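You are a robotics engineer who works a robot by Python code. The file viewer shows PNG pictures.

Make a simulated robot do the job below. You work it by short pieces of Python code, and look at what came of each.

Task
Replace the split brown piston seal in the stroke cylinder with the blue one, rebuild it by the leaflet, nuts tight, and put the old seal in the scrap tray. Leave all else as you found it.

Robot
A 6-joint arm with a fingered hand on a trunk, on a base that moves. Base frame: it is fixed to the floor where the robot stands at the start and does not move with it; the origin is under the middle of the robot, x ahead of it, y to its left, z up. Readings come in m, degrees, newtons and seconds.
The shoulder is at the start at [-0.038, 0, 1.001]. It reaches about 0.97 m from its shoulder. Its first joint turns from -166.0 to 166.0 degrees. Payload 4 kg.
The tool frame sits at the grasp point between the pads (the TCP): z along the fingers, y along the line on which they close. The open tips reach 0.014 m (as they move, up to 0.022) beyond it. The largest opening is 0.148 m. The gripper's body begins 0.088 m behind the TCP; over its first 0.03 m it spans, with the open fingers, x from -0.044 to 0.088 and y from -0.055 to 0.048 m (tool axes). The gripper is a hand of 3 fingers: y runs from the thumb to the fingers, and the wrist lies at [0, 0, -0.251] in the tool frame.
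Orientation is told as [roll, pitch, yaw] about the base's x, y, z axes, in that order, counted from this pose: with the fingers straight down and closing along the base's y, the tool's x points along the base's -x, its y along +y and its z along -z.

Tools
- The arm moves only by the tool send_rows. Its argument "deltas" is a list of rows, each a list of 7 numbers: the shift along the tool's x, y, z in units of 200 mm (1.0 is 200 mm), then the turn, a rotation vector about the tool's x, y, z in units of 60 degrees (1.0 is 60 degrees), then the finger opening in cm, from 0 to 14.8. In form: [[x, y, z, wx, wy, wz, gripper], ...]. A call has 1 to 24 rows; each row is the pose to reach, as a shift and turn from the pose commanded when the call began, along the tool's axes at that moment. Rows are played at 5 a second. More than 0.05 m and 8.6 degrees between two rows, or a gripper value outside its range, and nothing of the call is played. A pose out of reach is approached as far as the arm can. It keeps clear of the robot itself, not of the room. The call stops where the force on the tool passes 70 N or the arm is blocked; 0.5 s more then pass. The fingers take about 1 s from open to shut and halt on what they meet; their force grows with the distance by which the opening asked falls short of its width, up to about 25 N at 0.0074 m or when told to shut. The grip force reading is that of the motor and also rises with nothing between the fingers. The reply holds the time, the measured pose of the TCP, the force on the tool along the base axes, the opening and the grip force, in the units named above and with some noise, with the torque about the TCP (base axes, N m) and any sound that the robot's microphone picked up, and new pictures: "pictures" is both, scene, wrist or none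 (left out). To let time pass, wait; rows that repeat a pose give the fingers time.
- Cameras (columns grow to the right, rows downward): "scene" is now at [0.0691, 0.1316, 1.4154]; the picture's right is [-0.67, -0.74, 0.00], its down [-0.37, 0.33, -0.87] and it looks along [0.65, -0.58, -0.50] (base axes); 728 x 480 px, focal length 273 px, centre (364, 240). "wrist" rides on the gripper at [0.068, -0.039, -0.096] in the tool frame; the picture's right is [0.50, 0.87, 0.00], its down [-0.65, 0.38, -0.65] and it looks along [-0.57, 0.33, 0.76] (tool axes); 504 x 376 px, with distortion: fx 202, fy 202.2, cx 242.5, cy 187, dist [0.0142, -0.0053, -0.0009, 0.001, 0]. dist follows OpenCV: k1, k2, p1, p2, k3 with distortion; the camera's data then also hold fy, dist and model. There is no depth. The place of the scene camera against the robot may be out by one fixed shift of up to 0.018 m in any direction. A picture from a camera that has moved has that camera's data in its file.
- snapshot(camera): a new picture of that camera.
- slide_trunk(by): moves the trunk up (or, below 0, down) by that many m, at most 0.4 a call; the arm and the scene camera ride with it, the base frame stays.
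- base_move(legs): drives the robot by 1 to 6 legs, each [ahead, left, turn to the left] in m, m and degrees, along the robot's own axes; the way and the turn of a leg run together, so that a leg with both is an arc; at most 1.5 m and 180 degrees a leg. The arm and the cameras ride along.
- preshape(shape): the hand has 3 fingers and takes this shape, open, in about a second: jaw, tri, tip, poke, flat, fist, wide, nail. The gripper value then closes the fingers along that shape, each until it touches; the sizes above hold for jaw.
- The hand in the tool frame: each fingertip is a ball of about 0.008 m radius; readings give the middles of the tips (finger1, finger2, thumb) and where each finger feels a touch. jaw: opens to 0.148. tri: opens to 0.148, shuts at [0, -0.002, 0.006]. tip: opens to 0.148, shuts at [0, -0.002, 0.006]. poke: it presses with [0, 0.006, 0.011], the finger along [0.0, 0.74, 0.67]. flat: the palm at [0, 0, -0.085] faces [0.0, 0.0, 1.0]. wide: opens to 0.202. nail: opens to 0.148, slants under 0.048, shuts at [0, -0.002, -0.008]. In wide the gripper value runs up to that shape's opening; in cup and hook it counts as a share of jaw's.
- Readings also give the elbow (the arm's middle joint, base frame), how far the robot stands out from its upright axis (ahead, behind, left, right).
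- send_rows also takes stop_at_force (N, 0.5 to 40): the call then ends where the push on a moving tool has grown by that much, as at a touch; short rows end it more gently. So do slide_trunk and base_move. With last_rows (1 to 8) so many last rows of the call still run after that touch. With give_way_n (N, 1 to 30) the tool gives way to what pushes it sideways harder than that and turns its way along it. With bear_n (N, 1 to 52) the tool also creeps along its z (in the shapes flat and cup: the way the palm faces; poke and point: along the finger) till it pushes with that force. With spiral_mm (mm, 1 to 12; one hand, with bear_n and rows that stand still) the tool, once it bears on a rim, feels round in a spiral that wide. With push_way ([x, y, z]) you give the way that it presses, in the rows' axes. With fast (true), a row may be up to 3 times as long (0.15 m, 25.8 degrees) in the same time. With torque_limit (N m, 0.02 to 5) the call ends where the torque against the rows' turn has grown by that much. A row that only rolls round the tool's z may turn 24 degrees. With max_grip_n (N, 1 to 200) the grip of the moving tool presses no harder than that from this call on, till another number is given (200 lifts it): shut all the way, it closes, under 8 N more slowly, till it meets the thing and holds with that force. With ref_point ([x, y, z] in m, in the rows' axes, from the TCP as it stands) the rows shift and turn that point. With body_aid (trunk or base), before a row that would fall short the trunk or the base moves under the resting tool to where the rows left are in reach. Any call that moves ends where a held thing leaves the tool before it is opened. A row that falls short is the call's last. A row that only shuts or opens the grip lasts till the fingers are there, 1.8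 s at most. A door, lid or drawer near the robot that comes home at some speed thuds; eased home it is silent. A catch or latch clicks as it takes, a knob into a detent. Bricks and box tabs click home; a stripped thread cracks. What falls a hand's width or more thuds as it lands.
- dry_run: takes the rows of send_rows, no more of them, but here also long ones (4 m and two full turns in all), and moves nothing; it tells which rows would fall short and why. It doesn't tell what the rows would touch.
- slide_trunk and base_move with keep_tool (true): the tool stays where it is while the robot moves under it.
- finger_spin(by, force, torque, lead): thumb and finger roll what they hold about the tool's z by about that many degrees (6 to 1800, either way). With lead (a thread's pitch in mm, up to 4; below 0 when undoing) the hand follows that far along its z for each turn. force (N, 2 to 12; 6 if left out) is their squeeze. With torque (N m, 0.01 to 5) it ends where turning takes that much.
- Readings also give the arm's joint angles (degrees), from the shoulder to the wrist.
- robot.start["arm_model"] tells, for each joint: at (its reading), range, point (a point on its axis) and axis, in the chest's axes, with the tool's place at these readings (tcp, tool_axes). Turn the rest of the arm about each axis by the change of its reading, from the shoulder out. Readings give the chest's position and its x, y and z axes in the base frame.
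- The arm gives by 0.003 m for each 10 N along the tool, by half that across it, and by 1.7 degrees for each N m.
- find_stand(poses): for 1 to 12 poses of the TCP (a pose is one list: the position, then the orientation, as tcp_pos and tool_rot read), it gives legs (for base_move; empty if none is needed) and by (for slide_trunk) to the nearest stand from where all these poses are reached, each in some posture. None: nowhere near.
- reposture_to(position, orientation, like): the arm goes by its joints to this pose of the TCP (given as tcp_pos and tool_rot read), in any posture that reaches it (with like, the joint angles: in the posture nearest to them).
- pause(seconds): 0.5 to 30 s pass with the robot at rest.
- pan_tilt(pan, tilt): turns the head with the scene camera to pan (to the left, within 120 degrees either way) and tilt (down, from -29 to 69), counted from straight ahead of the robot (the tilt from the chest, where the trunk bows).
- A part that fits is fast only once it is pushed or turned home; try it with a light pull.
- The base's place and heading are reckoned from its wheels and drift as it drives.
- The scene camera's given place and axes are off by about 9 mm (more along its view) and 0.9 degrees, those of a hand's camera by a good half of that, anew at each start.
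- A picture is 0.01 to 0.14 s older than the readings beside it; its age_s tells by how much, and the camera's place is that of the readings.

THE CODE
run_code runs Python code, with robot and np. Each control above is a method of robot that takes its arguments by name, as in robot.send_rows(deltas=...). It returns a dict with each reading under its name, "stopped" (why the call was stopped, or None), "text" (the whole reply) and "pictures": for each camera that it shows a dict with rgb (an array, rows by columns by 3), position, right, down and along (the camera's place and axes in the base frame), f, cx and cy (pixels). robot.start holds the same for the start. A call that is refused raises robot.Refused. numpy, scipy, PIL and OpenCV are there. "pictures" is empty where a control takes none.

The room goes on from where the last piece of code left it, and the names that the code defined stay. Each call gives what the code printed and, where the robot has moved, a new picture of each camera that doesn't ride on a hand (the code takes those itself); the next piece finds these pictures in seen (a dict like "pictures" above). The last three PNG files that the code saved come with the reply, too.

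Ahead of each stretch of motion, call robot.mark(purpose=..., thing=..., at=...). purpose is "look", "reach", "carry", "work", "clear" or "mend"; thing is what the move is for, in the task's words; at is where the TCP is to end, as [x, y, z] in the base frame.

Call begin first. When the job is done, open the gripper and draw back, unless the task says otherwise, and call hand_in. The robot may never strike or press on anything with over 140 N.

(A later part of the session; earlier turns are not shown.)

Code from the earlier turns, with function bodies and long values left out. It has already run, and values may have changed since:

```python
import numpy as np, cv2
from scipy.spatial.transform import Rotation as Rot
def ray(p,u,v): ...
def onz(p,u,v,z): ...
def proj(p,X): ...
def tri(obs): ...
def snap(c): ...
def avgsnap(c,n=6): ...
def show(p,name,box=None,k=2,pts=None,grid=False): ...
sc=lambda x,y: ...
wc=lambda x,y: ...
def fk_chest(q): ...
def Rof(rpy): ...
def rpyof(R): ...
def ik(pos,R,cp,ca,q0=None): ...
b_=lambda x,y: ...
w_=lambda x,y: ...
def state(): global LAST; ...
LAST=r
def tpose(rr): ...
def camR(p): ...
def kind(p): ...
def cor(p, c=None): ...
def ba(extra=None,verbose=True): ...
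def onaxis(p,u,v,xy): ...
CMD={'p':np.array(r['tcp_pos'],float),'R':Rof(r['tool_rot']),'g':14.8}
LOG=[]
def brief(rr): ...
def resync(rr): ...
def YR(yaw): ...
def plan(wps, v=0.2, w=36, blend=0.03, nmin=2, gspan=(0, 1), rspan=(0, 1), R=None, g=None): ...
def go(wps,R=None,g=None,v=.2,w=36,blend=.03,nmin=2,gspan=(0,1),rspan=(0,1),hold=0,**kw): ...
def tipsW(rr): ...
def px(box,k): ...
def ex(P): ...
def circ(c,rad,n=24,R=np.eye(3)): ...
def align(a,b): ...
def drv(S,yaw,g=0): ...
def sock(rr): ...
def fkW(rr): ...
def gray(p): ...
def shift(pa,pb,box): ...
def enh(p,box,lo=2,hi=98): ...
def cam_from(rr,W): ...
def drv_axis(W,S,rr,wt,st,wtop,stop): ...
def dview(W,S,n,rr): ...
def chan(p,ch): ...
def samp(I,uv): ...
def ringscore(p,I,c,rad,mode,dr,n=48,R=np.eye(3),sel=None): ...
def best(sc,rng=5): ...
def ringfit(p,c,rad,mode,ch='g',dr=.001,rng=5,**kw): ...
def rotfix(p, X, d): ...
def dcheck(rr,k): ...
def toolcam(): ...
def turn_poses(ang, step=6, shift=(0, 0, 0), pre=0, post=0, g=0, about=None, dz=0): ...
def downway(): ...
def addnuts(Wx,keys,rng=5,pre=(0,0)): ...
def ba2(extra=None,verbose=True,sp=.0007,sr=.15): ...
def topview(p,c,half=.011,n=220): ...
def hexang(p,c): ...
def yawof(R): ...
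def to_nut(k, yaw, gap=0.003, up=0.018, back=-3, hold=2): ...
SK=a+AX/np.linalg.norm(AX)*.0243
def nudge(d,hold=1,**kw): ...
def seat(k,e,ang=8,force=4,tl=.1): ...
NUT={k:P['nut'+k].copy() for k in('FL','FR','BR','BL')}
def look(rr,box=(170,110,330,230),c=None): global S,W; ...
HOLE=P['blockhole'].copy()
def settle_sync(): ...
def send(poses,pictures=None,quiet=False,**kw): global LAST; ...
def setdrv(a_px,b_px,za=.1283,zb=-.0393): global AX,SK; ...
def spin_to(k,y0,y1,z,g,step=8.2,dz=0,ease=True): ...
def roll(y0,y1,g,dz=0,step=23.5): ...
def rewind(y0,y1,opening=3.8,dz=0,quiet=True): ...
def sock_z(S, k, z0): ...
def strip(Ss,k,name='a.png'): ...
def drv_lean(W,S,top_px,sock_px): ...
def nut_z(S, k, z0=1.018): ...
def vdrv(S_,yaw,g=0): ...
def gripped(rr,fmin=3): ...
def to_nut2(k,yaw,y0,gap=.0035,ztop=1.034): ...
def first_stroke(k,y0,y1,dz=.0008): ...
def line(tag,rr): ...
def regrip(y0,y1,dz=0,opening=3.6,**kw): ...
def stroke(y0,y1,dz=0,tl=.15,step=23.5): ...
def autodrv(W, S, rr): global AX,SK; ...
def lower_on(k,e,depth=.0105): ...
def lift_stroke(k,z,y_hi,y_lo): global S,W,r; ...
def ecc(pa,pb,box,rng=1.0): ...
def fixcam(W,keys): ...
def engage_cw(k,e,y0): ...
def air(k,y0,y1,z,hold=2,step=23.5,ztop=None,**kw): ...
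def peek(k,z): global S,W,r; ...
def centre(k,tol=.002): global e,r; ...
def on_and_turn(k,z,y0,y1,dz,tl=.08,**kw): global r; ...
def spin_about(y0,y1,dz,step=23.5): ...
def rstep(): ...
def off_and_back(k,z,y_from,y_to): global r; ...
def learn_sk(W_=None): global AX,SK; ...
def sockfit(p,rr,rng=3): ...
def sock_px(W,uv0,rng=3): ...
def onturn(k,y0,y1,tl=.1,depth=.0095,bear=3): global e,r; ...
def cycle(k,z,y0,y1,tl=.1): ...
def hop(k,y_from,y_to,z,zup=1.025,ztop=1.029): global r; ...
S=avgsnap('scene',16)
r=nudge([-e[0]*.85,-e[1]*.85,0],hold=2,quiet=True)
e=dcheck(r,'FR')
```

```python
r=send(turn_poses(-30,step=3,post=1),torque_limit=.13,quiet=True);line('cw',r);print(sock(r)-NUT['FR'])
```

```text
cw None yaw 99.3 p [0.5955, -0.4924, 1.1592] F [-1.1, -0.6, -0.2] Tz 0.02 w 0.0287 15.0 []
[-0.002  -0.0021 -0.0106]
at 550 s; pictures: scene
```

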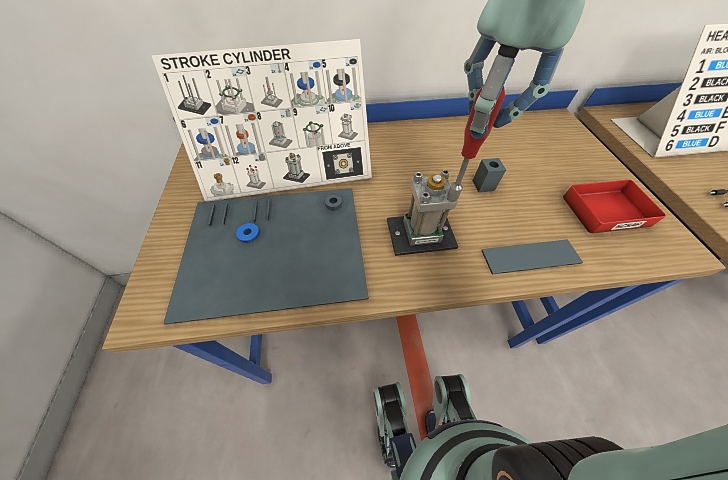

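```python
robot.mark(purpose='mend',thing='front right nut, stuck at the thread end',at=[0.599,-0.486,1.16])
learn_sk();off_and_back('FR',1.018,-260.7,-73);learn_sk();centre('FR')
r,d=lower_on('FR',e,depth=.0095)
```

```text
px [235.  113.5] [226.8 244.2] 0.97 socket [-0.0052 -0.0028  0.1518] top [-0.0076 -0.0025 -0.04  ]
back None yaw -73.2 p [0.5983, -0.4806, 1.1732] F [-1.1, -0.2, -1.1] Tz 0.0 w 0.0281 15.0 []
px [232.2 113.3] [229.2 244.6] 0.83 socket [-0.0068 -0.0062  0.1518] top [-0.0073 -0.0013 -0.04  ]
cam shift ['FL', 'BL'] [[-0.2, -0.6], [-0.6, -0.3]]
socket bottom - nut [-0.0033 -0.0036  0.0034]
cam shift ['FL', 'BL'] [[0.9, -0.4], [0.5, -0.2]]
socket bottom - nut [0.001  0.0007 0.0034]
lower stopped in row 5: the force on the tool changed by as much as was asked; the commanded pose now lies on the row's line, as far along as the tool got yaw -73.2 p [0.6012, -0.4781, 1.1703] F [0.7, 0.2, 0.5] Tz -0.01 w 0.0281 14.8 []
[-0.0016 -0.0001  0.0005]
at 557 s; pictures: scene, w.png, a.png
```

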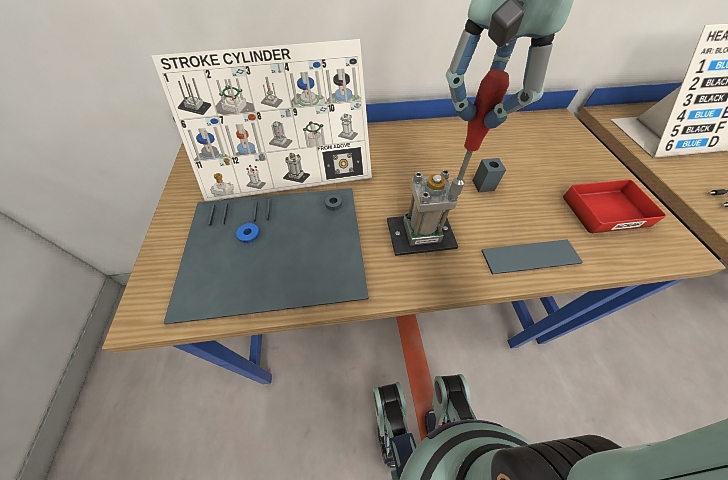

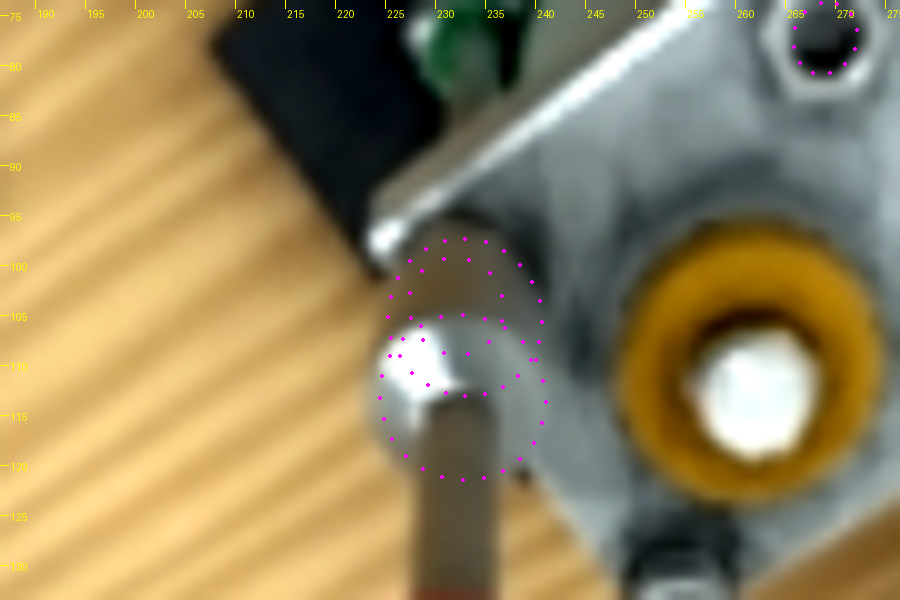

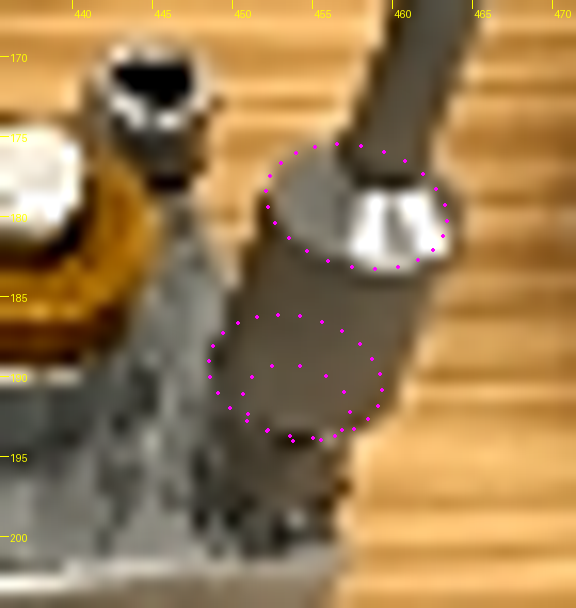

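```python
print(r['text'][:420])
r=send(turn_poses(-150,step=7.5,pre=1,post=1),bear_n=3,push_way=downway(),torque_limit=.08,quiet=True);line('cw',r);print(sock(r)-NUT['FR'])
learn_sk();e=dcheck(r,'FR');print(r['text'][:420])
```

```text
time_s: 556.6
tcp_pos: [0.6012, -0.4781, 1.1703]
tool_rot: [0.1, 0.1, -73.2]
wrist_force: [0.7, 0.2, 0.5]
wrist_torque: [0.01, -0.02, -0.01]
width: 0.0281
finger_force: 14.8
shape: tip
fingertips: [[0.0096, 0.0058, 0.0048], [-0.0219, 0.0117, 0.0044], [-0.0003, -0.0216, 0.0038]]
touch: [[0.0057, 0.0049, 0.004], [-0.0188, 0.0094, 0.0053], [-0.0024, -0.0173, 0.0047]]
joint angles: [0.3, -5.9, 0.0, 82.5, 0.2, 92.0, -25.5
cw None yaw 137.4 p [0.5991, -0.4947, 1.1596] F [0.1, -0.2, -0.9] Tz 0.04 w 0.0281 15.1 []
[-0.0005  0.0009 -0.0101]
px [233.  112.5] [229.3 244.9] 0.85 socket [-0.0053 -0.0058  0.1518] top [-0.0075 -0.0011 -0.04  ]
cam shift ['FL', 'BR', 'BL'] [[0.2, 0.8], [0.2, 1.4], [0.9, 1.1]]
socket bottom - nut [ 0.0011 -0.0008 -0.0101]
time_s: 561.5
tcp_pos: [0.5991, -0.4947, 1.1596]
tool_rot: [-0.2, -0.1, 137.4]
wrist_force: [0.1, -0.2, -0.9]
wrist_torque: [0.01, -0.02, 0.04]
width: 0.0281
finger_force: 15.1
shape: tip
fingertips: [[0.0108, 0.0064, 0.0055], [-0.0213, 0.0133, 0.0048], [-0.0004, -0.0192, 0.0036]]
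touch: [[0.0043, 0.005, 0.0041], [-0.0191, 0.0094, 0.0049], [-0.0037, -0.0161, 0.0053]]
joint angles: [3.5, -6.1, 0.0, 84.6, 0.9, 90.3, 12
at 562 s; pictures: scene, w.png, a.png
```

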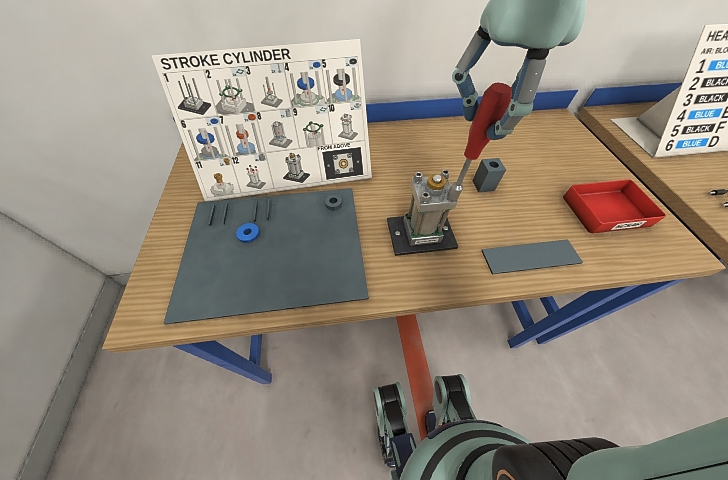

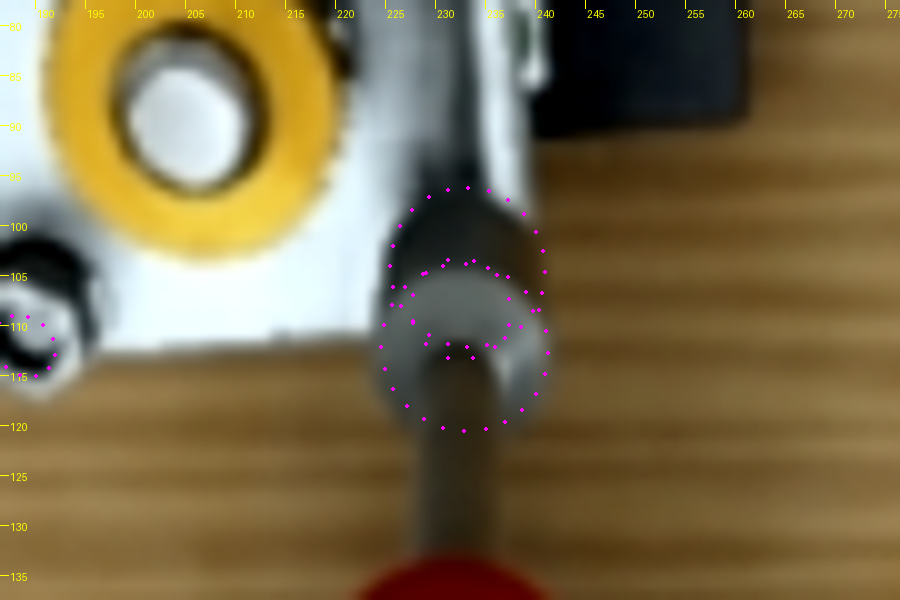

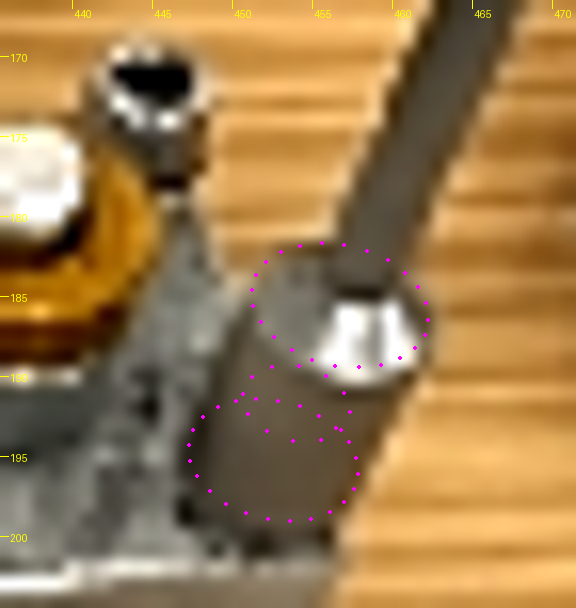

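```python
ps=spin_about(-222.6,64,.0012,step=max(13,rstep()));print(len(ps),rstep())
r=send(ps[:24],torque_limit=.08,quiet=True);line('ccw',r);print(sock(r)-NUT['FR'])
```

```text
23 13.457185595651824
ccw None yaw 64.0 p [0.5908, -0.4906, 1.1599] F [-0.6, 0.2, -1.2] Tz 0.02 w 0.0286 14.9 []
[-0.0009 -0.0017 -0.0099]
at 567 s; pictures: scene
```

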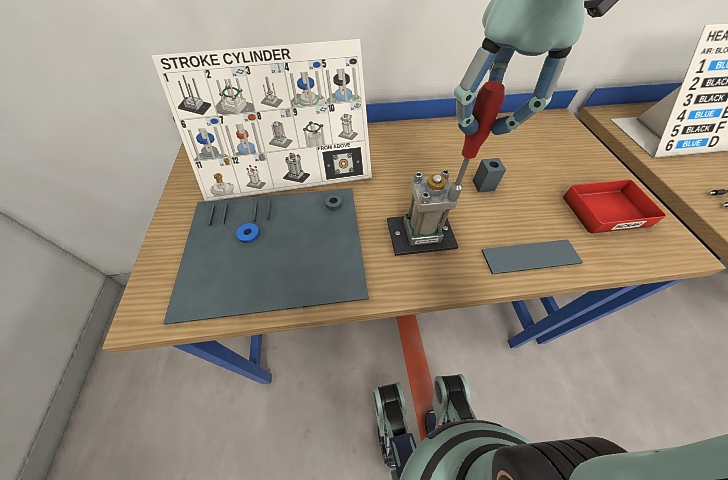

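```python
robot.mark(purpose='carry',thing='nut driver, back to its block',at=[0.727,-0.681,1.019])
learn_sk()
p0=CMD['p'].copy();tp,Rh,_=vdrv([HOLE[0],HOLE[1],.938],40)
r=go([p0+[0,0,.05],tp+[0,0,.10],tp],R=Rh,v=.25,blend=[.03,.06],rspan=(.1,.8),hold=2,quiet=True);line('over',r)
learn_sk()
W=avgsnap('wrist',8);S=avgsnap('scene',12);print('FR',nut_z(S,'FR',1.018),'BR',nut_z(S,'BR',1.018))
h=np.array([HOLE[0],HOLE[1],.931]);sk=sock(r);print(sk-h)
pts=circ(h,.01075)+circ(sk,.0093,12)
u,v=proj(cor(W),h)[0];b=(int(u-45),int(v-30),int(u+45),int(v+30));show(cor(enh(W,b)),'w.png',b,10,grid=5,pts=pts)
u,v=proj(cor(S),h)[0];b=(int(u-22),int(v-24),int(u+22),int(v+14));show(cor(enh(S,b)),'a.png',b,16,grid=5,pts=pts)
```

```text
px [233.8 112.7] [228.  244.6] 0.92 socket [-0.005  -0.0047  0.1518] top [-0.0076 -0.0018 -0.04  ]
over None yaw 40.2 p [0.7202, -0.682, 1.0885] F [0.2, -0.6, -0.7] Tz -0.01 w 0.0289 14.5 []
px [233.  112.3] [228.1 245. ] 0.98 socket [-0.005  -0.0059  0.1517] top [-0.0079 -0.0016 -0.04  ]
FR (1.0176, np.float64(454.2), np.float64(192.0)) BR (1.018, np.float64(445.15), np.float64(171.67))
[ 0.0012 -0.003   0.0057]
at 570 s; pictures: scene, w.png, a.png
```

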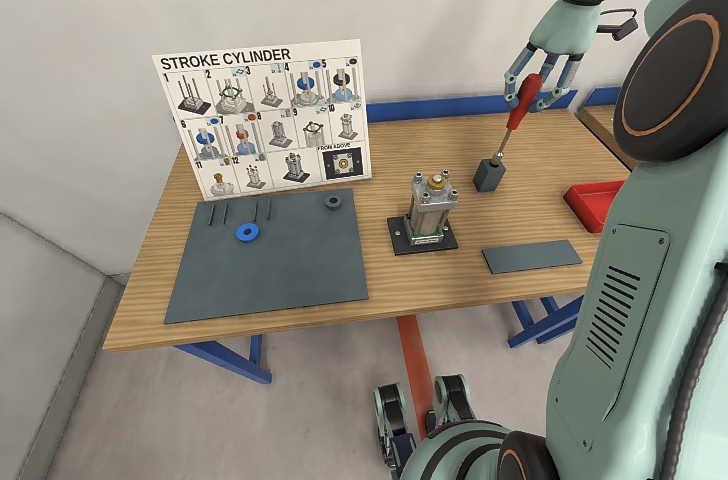

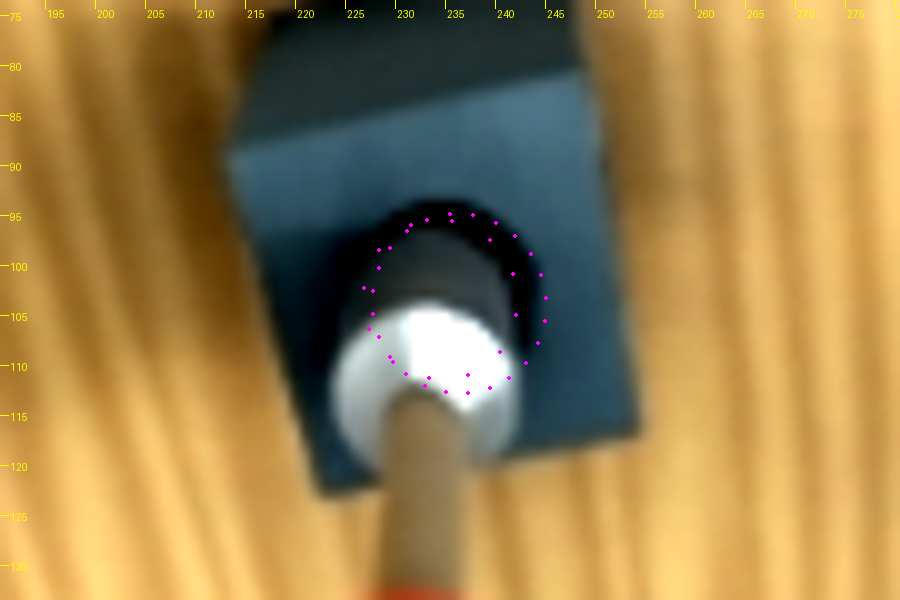

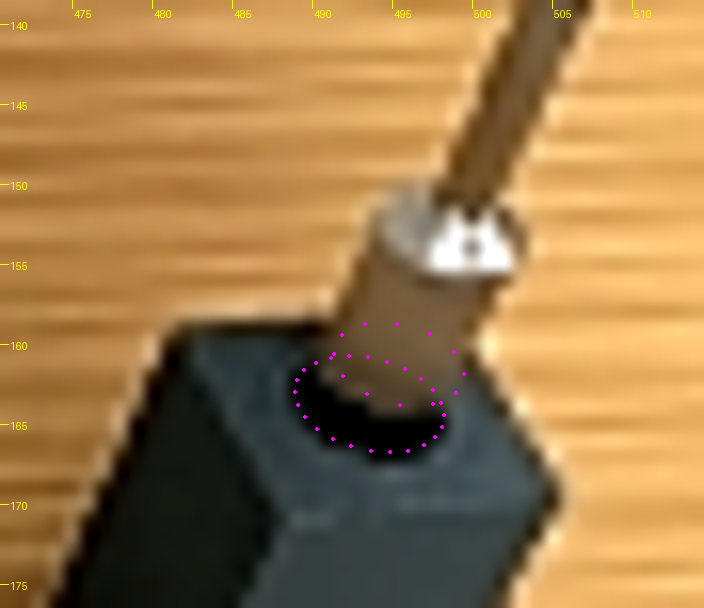

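```python
uv,d,s=ringfit(cor(W),h,.01075,'dark' if False else 'out','g',dr=.001,rng=3,sel=lambda m:(m[:,1]<m[:,1].mean()+1)&(m[:,0]>m[:,0].mean()-7))
hc=onz(cor(W),*uv,.931);print(uv,d,s,hc,sk-hc)
dxy=(hc-sk)[:2];dxy=.5*dxy+.5*(h-sk)[:2];print(dxy)
p=CMD['p']+[*dxy,0]
ps=[(p+[0,0,-.001],CMD['R'],0)]*2+[(p+[0,0,-z],CMD['R'],0) for z in np.linspace(.005,.072,14)]
r=send(ps,stop_at_force=4,quiet=True);line('down',r);print(sock(r))
```

```text
[234.917  102.8458] [-1.5057 -1.2708] 4.8797282184394435 [ 0.7275 -0.6822  0.931 ] [-0.     -0.001   0.0057]
[-0.0006  0.002 ]
down stopped in row 16: the force on the tool changed by as much as was asked; the commanded pose now lies on the row's line, as far along as the tool got yaw 40.2 p [0.7194, -0.6778, 1.0206] F [1.2, -1.3, -1.0] Tz 0.0 w 0.0285 15.1 []
[ 0.7267 -0.679   0.8688]
at 574 s; pictures: scene
```

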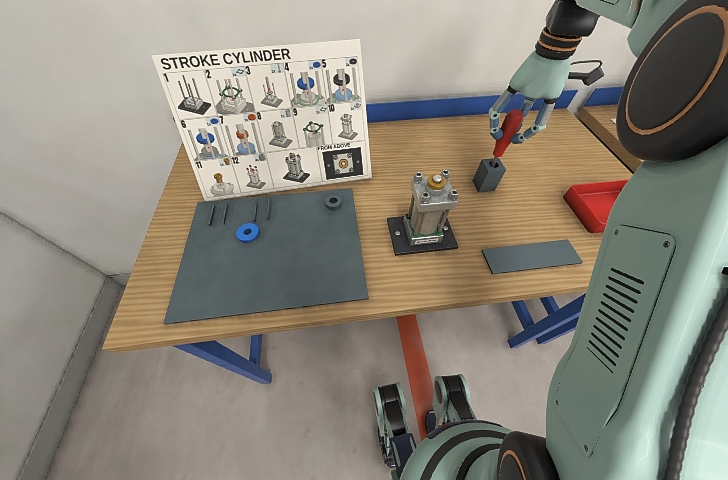

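```python
robot.mark(purpose='clear',thing='nut driver',at=[0.724,-0.680,1.09])
p=CMD['p'].copy();c=np.array([.7262,-.6802,p[2]])
r=send([(p,CMD['R'],3.6),(p+(c-p)*.5,CMD['R'],5),(c,CMD['R'],6),(c+[0,0,.01],CMD['R'],6),(c+[0,0,.035],CMD['R'],6),(c+[0,0,.065],CMD['R'],6)],quiet=True);line('open',r)
robot.mark(purpose='reach',thing='back right nut',at=[0.650,-0.494,1.019])
n=NUT['BR']
ps=plan([c+[0,0,.085],[n[0],n[1],1.095],[n[0],n[1],1.042]],v=.2,blend=[.015,.04],R=36.4,g=2.6)
N=len(ps);gs=np.interp(np.arange(N),[0,1,int(N*.6),N-1],[6,6,1.4,2.6]);ps=[(a,b,float(g)) for (a,b,_),g in zip(ps,gs)]
r=send(ps+[ps[-1]]*2,quiet=True);line('hover',r);print(r['fingertips'])
W=avgsnap('wrist',8);S=avgsnap('scene',6)
u,v=proj(cor(W),n)[0];b=(int(u-90),int(v-70),int(u+90),int(v+50));show(cor(enh(W,b)),'w.png',b,5,grid=10,pts=sum([circ(NUT[j],.0036,12) for j in NUT],[]))
```

```text
open None yaw 40.2 p [0.7254, -0.6815, 1.0854] F [-0.2, -0.6, 0.0] Tz 0.0 w 0.0596 0.0 []
hover None yaw 36.4 p [0.6517, -0.4973, 1.0421] F [0.6, 0.9, -0.4] Tz 0.02 w 0.0249 0.0 []
[[0.0186, 0.0097, 0.0069], [-0.0185, 0.0114, 0.006], [0.0005, -0.0216, 0.0065]]
at 578 s; pictures: scene, w.png
```

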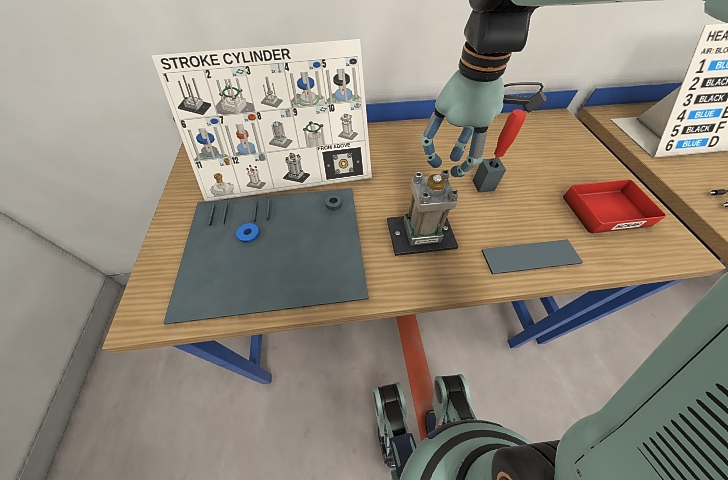

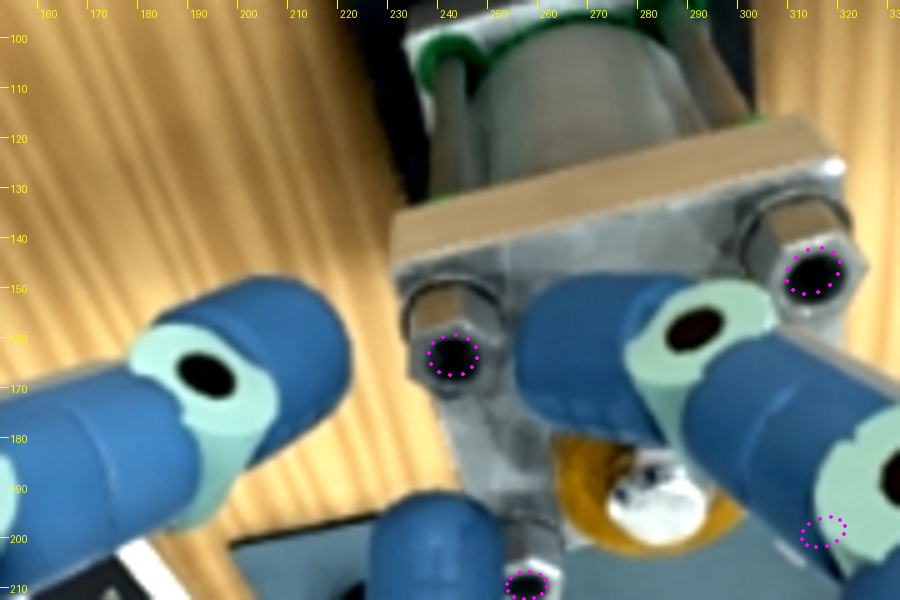

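```python
def see(pt,W=None,k=5,half=(90,60),pts=None,name='w.png',grid=10):
    W=W or avgsnap('wrist',8);u,v=proj(cor(W),pt)[0];b=(max(0,int(u-half[0])),max(0,int(v-half[1])),min(504,int(u+half[0])),min(376,int(v+half[1])));show(cor(enh(W,b)),name,b,k,grid=grid,pts=pts or []);return W
def borefit(W,n,rng=5):
    p=cor(W);uv,d,s=ringfit(p,n,.0039,'out','g',dr=.001,rng=rng);return onz(p,*uv,n[2]),s
def downto(xy,z,g=None,v=.06,gain=.8,hold=2,**kw):
    # go down to z, taking out the lateral error that the readings show
    t,_=tpose(LAST);d=np.r_[(np.array(xy)-t[:2])*gain,0];p=CMD['p']+d;dz=z-CMD['p'][2];g=CMD['g'] if g is None else g
    N=max(3,int(np.ceil(abs(dz)/(v*.2)))+1);ss=np.linspace(0,1,N+1)[1:];ss=1-(1-ss)**1.5
    ps=[(CMD['p']+d*min(1,(i+1)/2)+[0,0,dz*s],CMD['R'],g) for i,s in enumerate(ss)]
    return send(ps+[ps[-1]]*hold,quiet=True,**kw)
x,s=borefit(W,NUT['BR']);print(x,s)
r=downto(x[:2],1.0195,stop_at_force=4);line('down',r);print(r['fingertips'],r['touch'])
W=see(n,pts=circ(n,.0036,12));x,s=borefit(W,n);print(x,s,'tcp-nut',tpose(r)[0]-x)
```

```text
[ 0.6504 -0.4928  1.0185] 4.741880358933938
down None yaw 36.4 p [0.6483, -0.4912, 1.0197] F [1.5, 0.2, -0.3] Tz -0.04 w 0.0249 0.0 []
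Traceback (most recent call last):
  File "code131", line 12, in <module>
    r=downto(x[:2],1.0195,stop_at_force=4);line('down',r);print(r['fingertips'],r['touch'])
                                                                                ~^^^^^^^^^
KeyError: 'touch'
at 580 s; pictures: scene
```

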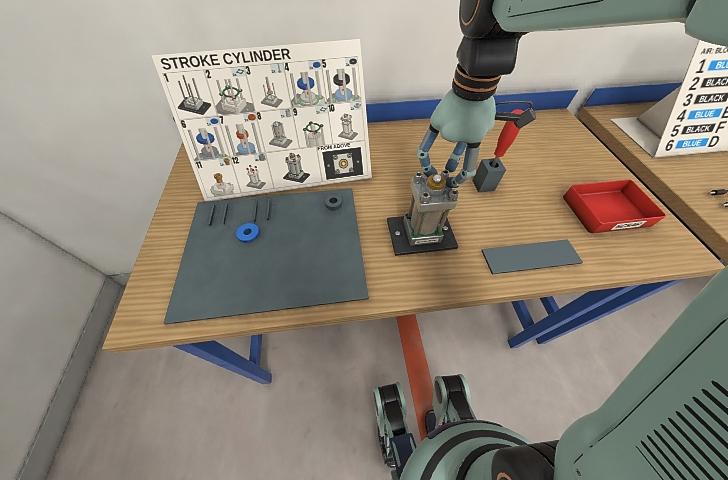

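```python
print(r.keys());print(r['text'])
W=see(n,pts=circ(n,.0036,12));x,s=borefit(W,n);print(x,s,'tcp-nut',tpose(r)[0]-x, CMD['p'])
```

```text
dict_keys(['stopped', 'text', 'time_s', 'tcp_pos', 'tool_rot', 'wrist_force', 'mean force', 'wrist_torque', 'width', 'finger_force', 'shape', 'fingertips', 'joint angles', 'elbow', "joints allow a turn about the tool's z of", 'trunk travel left (down, up)', 'robot x, y, heading', 'stands out', 'chest position', 'chest axes', 'head pan, tilt', 'pictures'])
time_s: 579.8
tcp_pos: [0.6483, -0.4912, 1.0197]
tool_rot: [0.1, -0.3, 36.4]
wrist_force: [1.5, 0.2, -0.3]
mean force: [-0.22, 0.32, -0.15]
wrist_torque: [-0.03, -0.02, -0.04]
width: 0.0249
finger_force: 0.0
shape: tip
fingertips: [[0.0186, 0.0097, 0.0069], [-0.0185, 0.0114, 0.006], [0.0005, -0.0216, 0.0065]]
joint angles: [1.3, 2.9, 0.0, 96.2, 0.5, 69.6, -136.3]
elbow: [0.314, -0.4368, 1.3545]
joints allow a turn about the tool's z of: [300.0, -30.0]
trunk travel left (down, up): [-0.15, 0.167]
robot x, y, heading: [0.2246, -0.4209, -8.2]
stands out: [0.48, 0.316, 0.344, 0.26]
chest position: [0.1592, -0.4121, 1.0063]
chest axes: [[0.9702, -0.1423, -0.196], [0.1451, 0.9894, 0.0], [0.194, -0.0284, 0.9806]]
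head pan, tilt: [-8.1, 55.0]
[ 0.6512 -0.493   1.0185] 6.35008039906664 tcp-nut [-0.0029  0.0018  0.0012] [ 0.6492 -0.49    1.0195]
at 580 s; pictures: w.png
```

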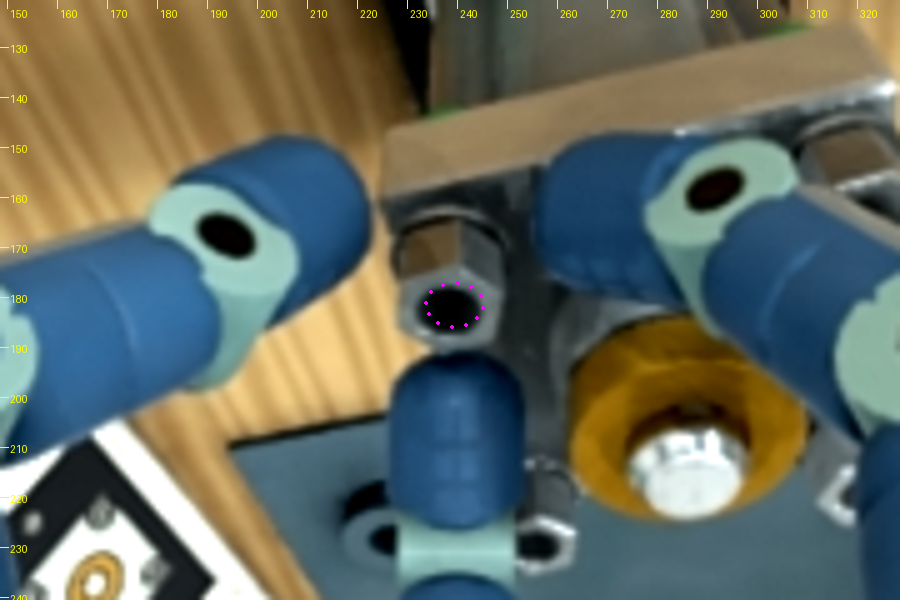

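```python
def tl_(tag,rr): print(tag,rr['stopped'],'p',rr['tcp_pos'],'yaw',rr['tool_rot'][2],'F',rr.get('mean force',rr['wrist_force']),'w',rr['width'],'gf',rr['finger_force'],'\n  tips',rr['fingertips'],'\n  touch',rr.get('touch'),[l for l in rr['text'].split('\n') if 'sound' in l or 'heard' in l])
p=CMD['p']+[.0025,-.002,0]
r=send([(p,CMD['R'],2.6)]*2+[(p,CMD['R'],1.5)]*3,max_grip_n=5,quiet=True);tl_('close',r)
W=see(n,pts=circ(n,.0036,12))
```

```text
close None p [0.6528, -0.494, 1.0191] yaw 36.4 F [-0.28, 0.2, -0.1] w 0.0149 gf 0.1 
  tips [[0.0138, 0.0071, 0.0057], [-0.0135, 0.0081, 0.006], [0.0008, -0.0145, 0.005]] 
  touch None []
at 581 s; pictures: scene, w.png
```

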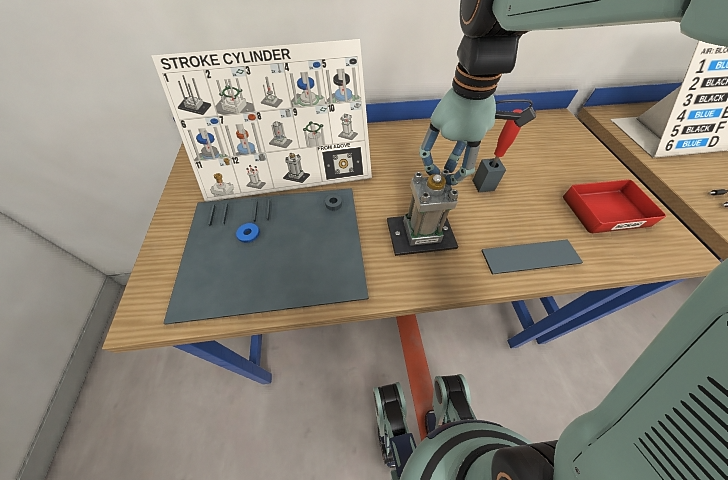

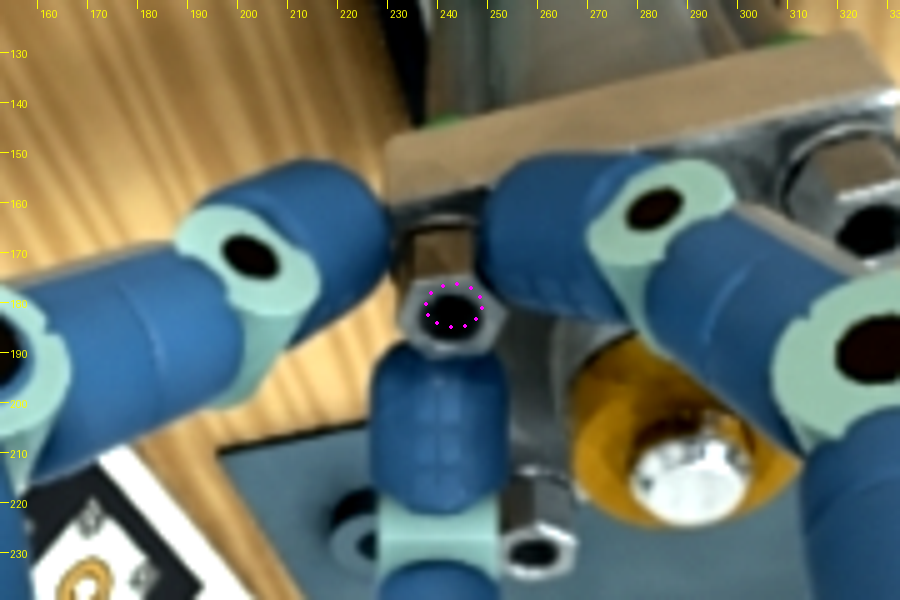

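```python
r=send([(p,CMD['R'],1.0)]*3,max_grip_n=5,quiet=True);tl_('close',r)
W=see(n,pts=circ(n,.0036,12))
```

```text
close None p [0.6524, -0.4937, 1.0191] yaw 36.4 F [-0.96, 0.39, 0.19] w 0.0121 gf 3.6 
  tips [[0.0114, 0.0069, 0.0059], [-0.0111, 0.0053, 0.0064], [-0.0004, -0.0116, 0.005]] 
  touch [[0.0074, 0.0037, 0.0067], [-0.0065, 0.001, 0.0065], [0.0004, -0.0045, 0.0053]] []
at 582 s; pictures: scene, w.png
```

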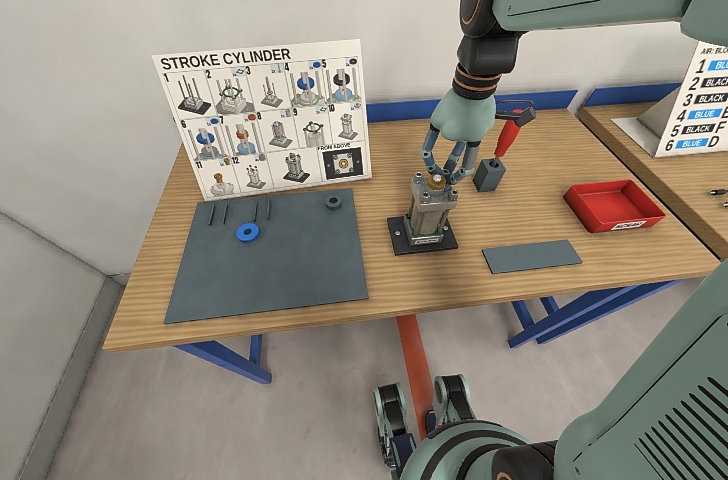

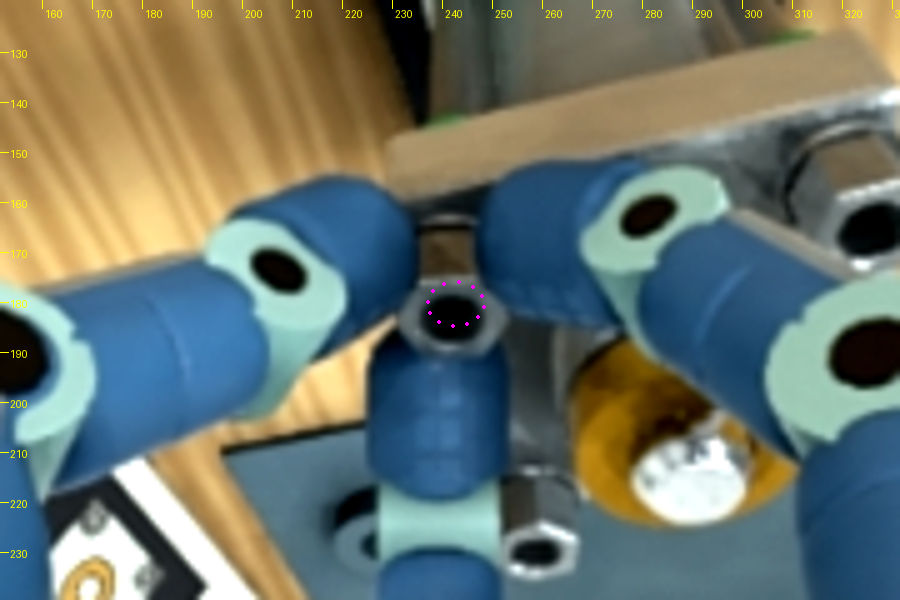

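```python
robot.mark(purpose='carry',thing='back right nut, to the small mat',at=[0.497,-0.734,0.878])
r=send([(p+[0,0,z],CMD['R'],1.0) for z in(.002,.005,.009,.014,.02,.026,.030)],quiet=True);tl_('lift',r)
W=see(tpose(r)[0],pts=circ(n,.0036,12))
```

```text
lift None p [0.6514, -0.4943, 1.0487] yaw 36.4 F [0.1, -0.9, -0.6] w 0.0125 gf 3.3 
  tips [[0.0114, 0.0069, 0.0059], [-0.0113, 0.0055, 0.0048], [-0.0004, -0.0116, 0.005]] 
  touch [[0.0074, 0.0043, 0.0061], [-0.0068, 0.0022, 0.0051], [0.0, -0.0062, 0.0042]] []
at 584 s; pictures: scene, w.png
```

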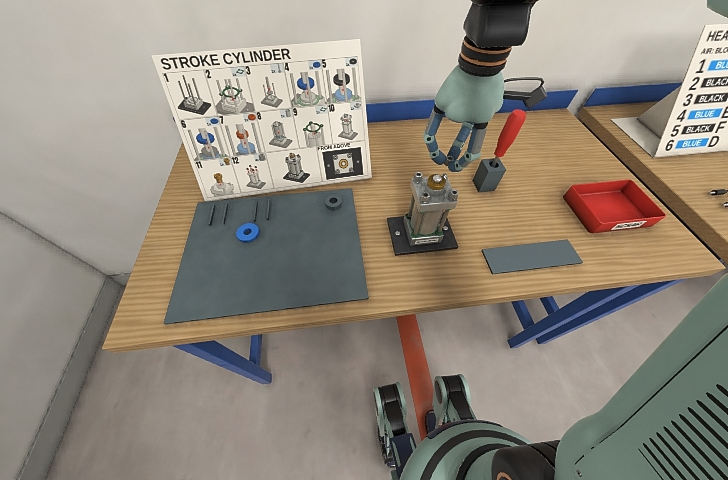

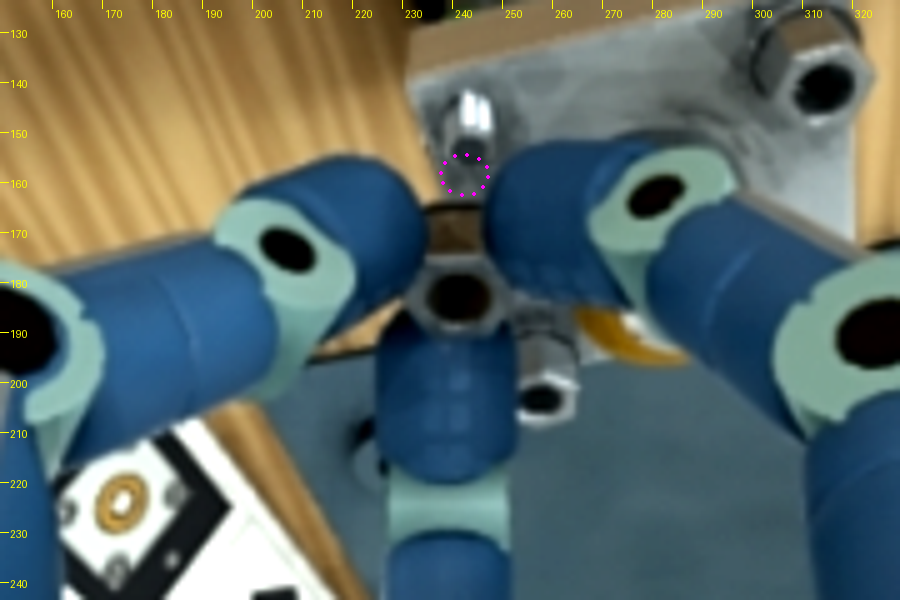

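```python
NUTPX=(241.5,182.7)
S=avgsnap('scene',10)
b=(475,165,675,285);show(enh(S,b),'a.png',b,5,grid=10)
Sc=cor(S)
for uv in [(567,187),(632,179),(665,213),(596,222)]: print(onz(Sc,*uv,.895))
for uv in [(483,249),(570,240),(582,263),(492,274)]: print(onz(Sc,*uv,.8645))
```

```text
[ 0.6366 -0.8417  0.895 ]
[ 0.6151 -1.0146  0.895 ]
[ 0.5069 -0.9977  0.895 ]
[ 0.5289 -0.83    0.895 ]
[ 0.5498 -0.5769  0.8645]
[ 0.5168 -0.7752  0.8645]
[ 0.4605 -0.7592  0.8645]
[ 0.4906 -0.5634  0.8645]
at 584 s; pictures: a.png
```

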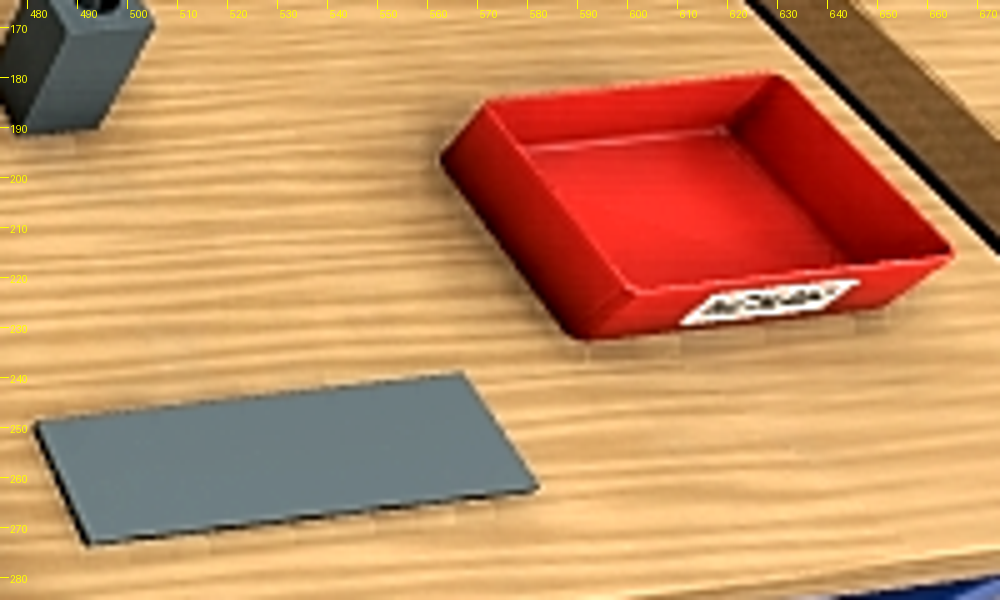

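```python
A_=np.array([.5212,-.570]);B_=np.array([.490,-.7665]);SPOT={k:A_+(B_-A_)*t for k,t in(('BR',.84),('BL',.615),('FL',.39),('FR',.165))}
def tomat(k,yaw=None):
    global r
    x=SPOT[k];p=CMD['p'].copy();d=np.r_[x,0]-np.r_[p[:2],0]
    r=go([np.r_[p[:2]+d[:2]*.45,1.055],[*x,.97],[*x,.886]],R=yaw,v=.25,blend=[.05,.05],rspan=(.05,.7),quiet=True);tl_('over',r)
    p=CMD['p'].copy()
    r=send([(p-[0,0,z],CMD['R'],CMD['g']) for z in(.002,.004,.006,.0075,.009,.010)],stop_at_force=2.5,quiet=True);tl_('down',r)
tomat('BR')
W=see(tpose(r)[0])
```

```text
over None p [0.5232, -0.6956, 0.9963] yaw 36.0 F [0.4, -0.7, 1.1] w 0.0121 gf 3.8 
  tips [[0.0124, 0.0062, 0.0044], [-0.0113, 0.0055, 0.0048], [-0.0004, -0.0116, 0.005]] 
  touch [[0.0058, 0.0044, 0.0054], [-0.0054, 0.0025, 0.0047], [0.0004, -0.0059, 0.0052]] []
down None p [0.5246, -0.6935, 0.9863] yaw 36.0 F [0.3, -0.4, -0.1] w 0.0123 gf 3.2 
  tips [[0.0124, 0.0062, 0.0044], [-0.0113, 0.0055, 0.0048], [-0.0004, -0.0116, 0.005]] 
  touch [[0.0076, 0.0035, 0.0049], [-0.0055, 0.0021, 0.0051], [-0.0002, -0.0064, 0.0043]] []
Traceback (most recent call last):
  File "code137", line 9, in <module>
    W=see(tpose(r)[0])
  File "code131", line 2, in see
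    W=W or avgsnap('wrist',8);u,v=proj(cor(W),pt)[0];b=(max(0,int(u-half[0])),max(0,int(v-half[1])),min(504,int(u+half[0])),min(376,int(v+half[1])));show(cor(enh(W,b)),name,b,k,grid=grid,pts=pts or []);return W
                                                                                                                                                     ~~~~^^^^^^^^^^^^^^^^^^^^^^^^^^^^^^^^^^^^^^^^^^^^^^^^
  File "code2", line 46, in show
    for u,v in proj(p,pts):
               ~~~~^^^^^^^
  File "code2", line 14, in proj
    X=np.atleast_2d(np.array(X,float))-p['position']
      ~~~~~~~~~~~~~~~~~~~~~~~~~~~~~~~~^~~~~~~~~~~~~~
ValueError: operands could not be broadcast together with shapes (1,0) (3,)
at 588 s; pictures: scene
```

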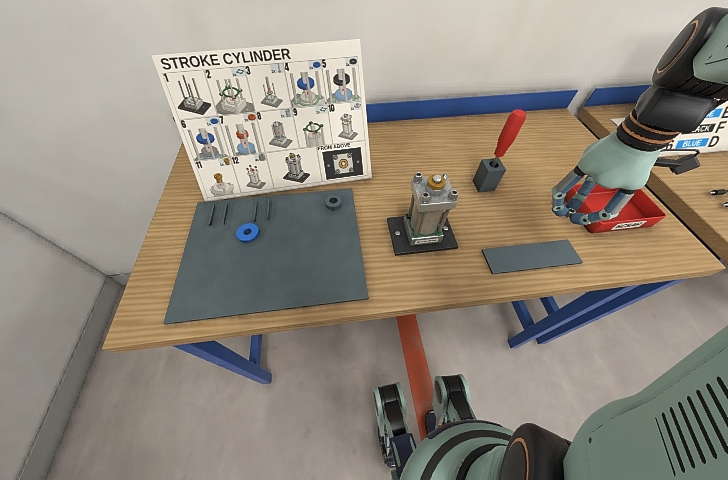

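```python
print(LOG[-2]);print(LOG[-1][-900:]);print(CMD)
```

```text
time_s: 586.0
tcp_pos: [0.5232, -0.6956, 0.9963]
tool_rot: [0.2, 0.3, 36.0]
wrist_force: [0.4, -0.7, 1.1]
wrist_torque: [0.01, 0.04, -0.02]
width: 0.0121
finger_force: 3.8
shape: tip
fingertips: [[0.0124, 0.0062, 0.0044], [-0.0113, 0.0055, 0.0048], [-0.0004, -0.0116, 0.005]]
touch: [[0.0058, 0.0044, 0.0054], [-0.0054, 0.0025, 0.0047], [0.0004, -0.0059, 0.0052]]
joint angles: [35.6, 1.6, 0.0, 104.3, 6.9, 65.2, -172.4]
elbow: [0.2968, -0.4599, 1.3596]
out of reach, approached as far as the arm can: row 7 (row 7: joint 6 at its end (1 is at the shoulder); short by 0.013 m and 0.0 degrees)
joints allow a turn about the tool's z of: [340.0, 0.0]
trunk travel left (down, up): [-0.15, 0.167]
robot x, y, heading: [0.2246, -0.4208, -8.2]
stands out: [0.392, 0.316, 0.344, 0.334]
chest position: [0.1593, -0.4119, 1.0063]
chest axes: [[0.9702, -0.1423, -0.1961], [0.1451, 0.9894, -0.0002], [0.194, -0.0282, 0.9806]]
head pan, tilt: [-8.1, 55.0]
time_s: 587.6
tcp_pos: [0.5246, -0.6935, 0.9863]
tool_rot: [0.1, 0.4, 36.0]
wrist_force: [0.3, -0.4, -0.1]
wrist_torque: [0.03, 0.0, -0.02]
width: 0.0123
finger_force: 3.2
shape: tip
fingertips: [[0.0124, 0.0062, 0.0044], [-0.0113, 0.0055, 0.0048], [-0.0004, -0.0116, 0.005]]
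touch: [[0.0076, 0.0035, 0.0049], [-0.0055, 0.0021, 0.0051], [-0.0002, -0.0064, 0.0043]]
joint angles: [35.1, 1.8, 0.0, 105.7, 6.8, 63.5, -171.9]
elbow: [0.298, -0.4633, 1.359]
joints allow a turn about the tool's z of: [340.0, 0.0]
trunk travel left (down, up): [-0.15, 0.167]
robot x, y, heading: [0.2246, -0.4209, -8.2]
stands out: [0.393, 0.316, 0.344, 0.331]
chest position: [0.1593, -0.4121, 1.0063]
chest axes: [[0.9702, -0.1423, -0.1961], [0.1451, 0.9894, 0.0], [0.194, -0.0285, 0.9806]]
head pan, tilt: [-8.1, 55.0]
{'p': array([ 0.495 , -0.7351,  0.876 ]), 'R': array([[-0.8049, -0.5934,  0.    ],
       [-0.5934,  0.8049,  0.    ],
       [ 0.    ,  0.    , -1.    ]]), 'g': np.float64(1.0)}
at 588 s; pictures: none, as the robot has not moved
```

```python
def rows_of(poses):
    p0,Rc=CMD['p'],CMD['R'];rows=[];prev=np.zeros(3)
    for p,R,g in poses:
        v=np.degrees(Rot.from_matrix(Rc.T@R).as_rotvec())/60;a=np.linalg.norm(v)
        if a>1e-6 and np.linalg.norm(v*(1-6/a)-prev)<np.linalg.norm(v-prev): v=v*(1-6/a)
        prev=v;rows.append([float(x) for x in (*(Rc.T@(np.array(p)-p0)/.2),*v,g)])
    return rows
def dry(poses):
    k=max(1,int(np.ceil(len(poses)/24)));return robot.dry_run(deltas=rows_of(poses[::-1][::k][::-1]))['text']
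_send=send
def send(poses,pictures=None,quiet=False,**kw):
    rr=_send(poses,pictures,quiet,**kw)
    if 'out of reach' in rr['text']:
        resync(rr);rr['stopped']=rr['stopped'] or [l for l in rr['text'].split('\n') if 'out of reach' in l][0]
    return rr
def see(pt,W=None,k=5,half=(90,60),pts=None,name='w.png',grid=10):
    W=W or avgsnap('wrist',8);u,v=proj(cor(W),pt)[0];b=(max(0,int(u-half[0])),max(0,int(v-half[1])),min(504,int(u+half[0])),min(376,int(v+half[1])));show(cor(enh(W,b)),name,b,k,grid=grid,pts=pts);return W
resync(r);print(CMD)
x=SPOT['BR'];ps=plan([[*x,.95],[*x,.886]],R=0,v=.15,blend=.03,rspan=(0,.6));print(dry(ps))
```

```text
{'p': array([ 0.5246, -0.6935,  0.9863]), 'R': array([[-0.809 , -0.5878, -0.0067],
       [-0.5878,  0.809 , -0.0027],
       [ 0.007 ,  0.0017, -1.    ]]), 'g': np.float64(1.0)}
every row is in reach
fingertips at the last pose, as now bent (base frame): [[0.483, -0.728, 0.882], [0.506, -0.728, 0.882], [0.495, -0.746, 0.882]]
at 588 s; pictures: scene
```

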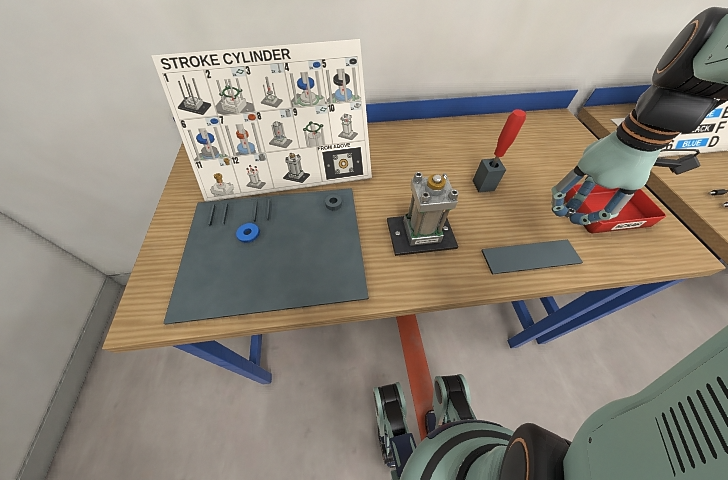

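```python
def goc(wps,**kw):
    pk={k:kw[k] for k in('v','w','blend','nmin','gspan','rspan','R','g') if k in kw};t=dry(plan(wps,**pk))
    assert t.startswith('every row is in reach'),t
    kw.setdefault('quiet',True);return go(wps,**kw)
def touchdown(steps=(.002,.004,.006,.0075,.009,.010),f=2.5):
    p=CMD['p'].copy();rr=send([(p-[0,0,z],CMD['R'],CMD['g']) for z in steps],stop_at_force=f,quiet=True);tl_('down',rr);return rr
r=goc([[*x,.95],[*x,.886]],R=0,v=.15,blend=.03,rspan=(0,.6));tl_('over',r);assert not r['stopped']
r=touchdown()
W=see(tpose(r)[0])
```

```text
over None p [0.4955, -0.7359, 0.887] yaw 0.2 F [0.1, 0.9, 0.0] w 0.0123 gf 3.3 
  tips [[0.0124, 0.0062, 0.0044], [-0.0113, 0.0055, 0.0048], [-0.0004, -0.0116, 0.005]] 
  touch [[0.0066, 0.0046, 0.0052], [-0.0059, 0.0014, 0.0055], [0.0, -0.0061, 0.0044]] []
down stopped in row 5: the force on the tool changed by as much as was asked; the commanded pose now lies on the row's line, as far along as the tool got p [0.4942, -0.7342, 0.8803] yaw 0.2 F [-0.3, 0.2, 0.2] w 0.013 gf 3.0 
  tips [[0.0122, 0.0072, 0.005], [-0.0117, 0.0046, 0.0052], [-0.0004, -0.0116, 0.005]] 
  touch [[0.0064, 0.0036, 0.0055], [-0.0065, 0.0011, 0.0049], [0.0, -0.0058, 0.0056]] []
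at 592 s; pictures: scene, w.png
```

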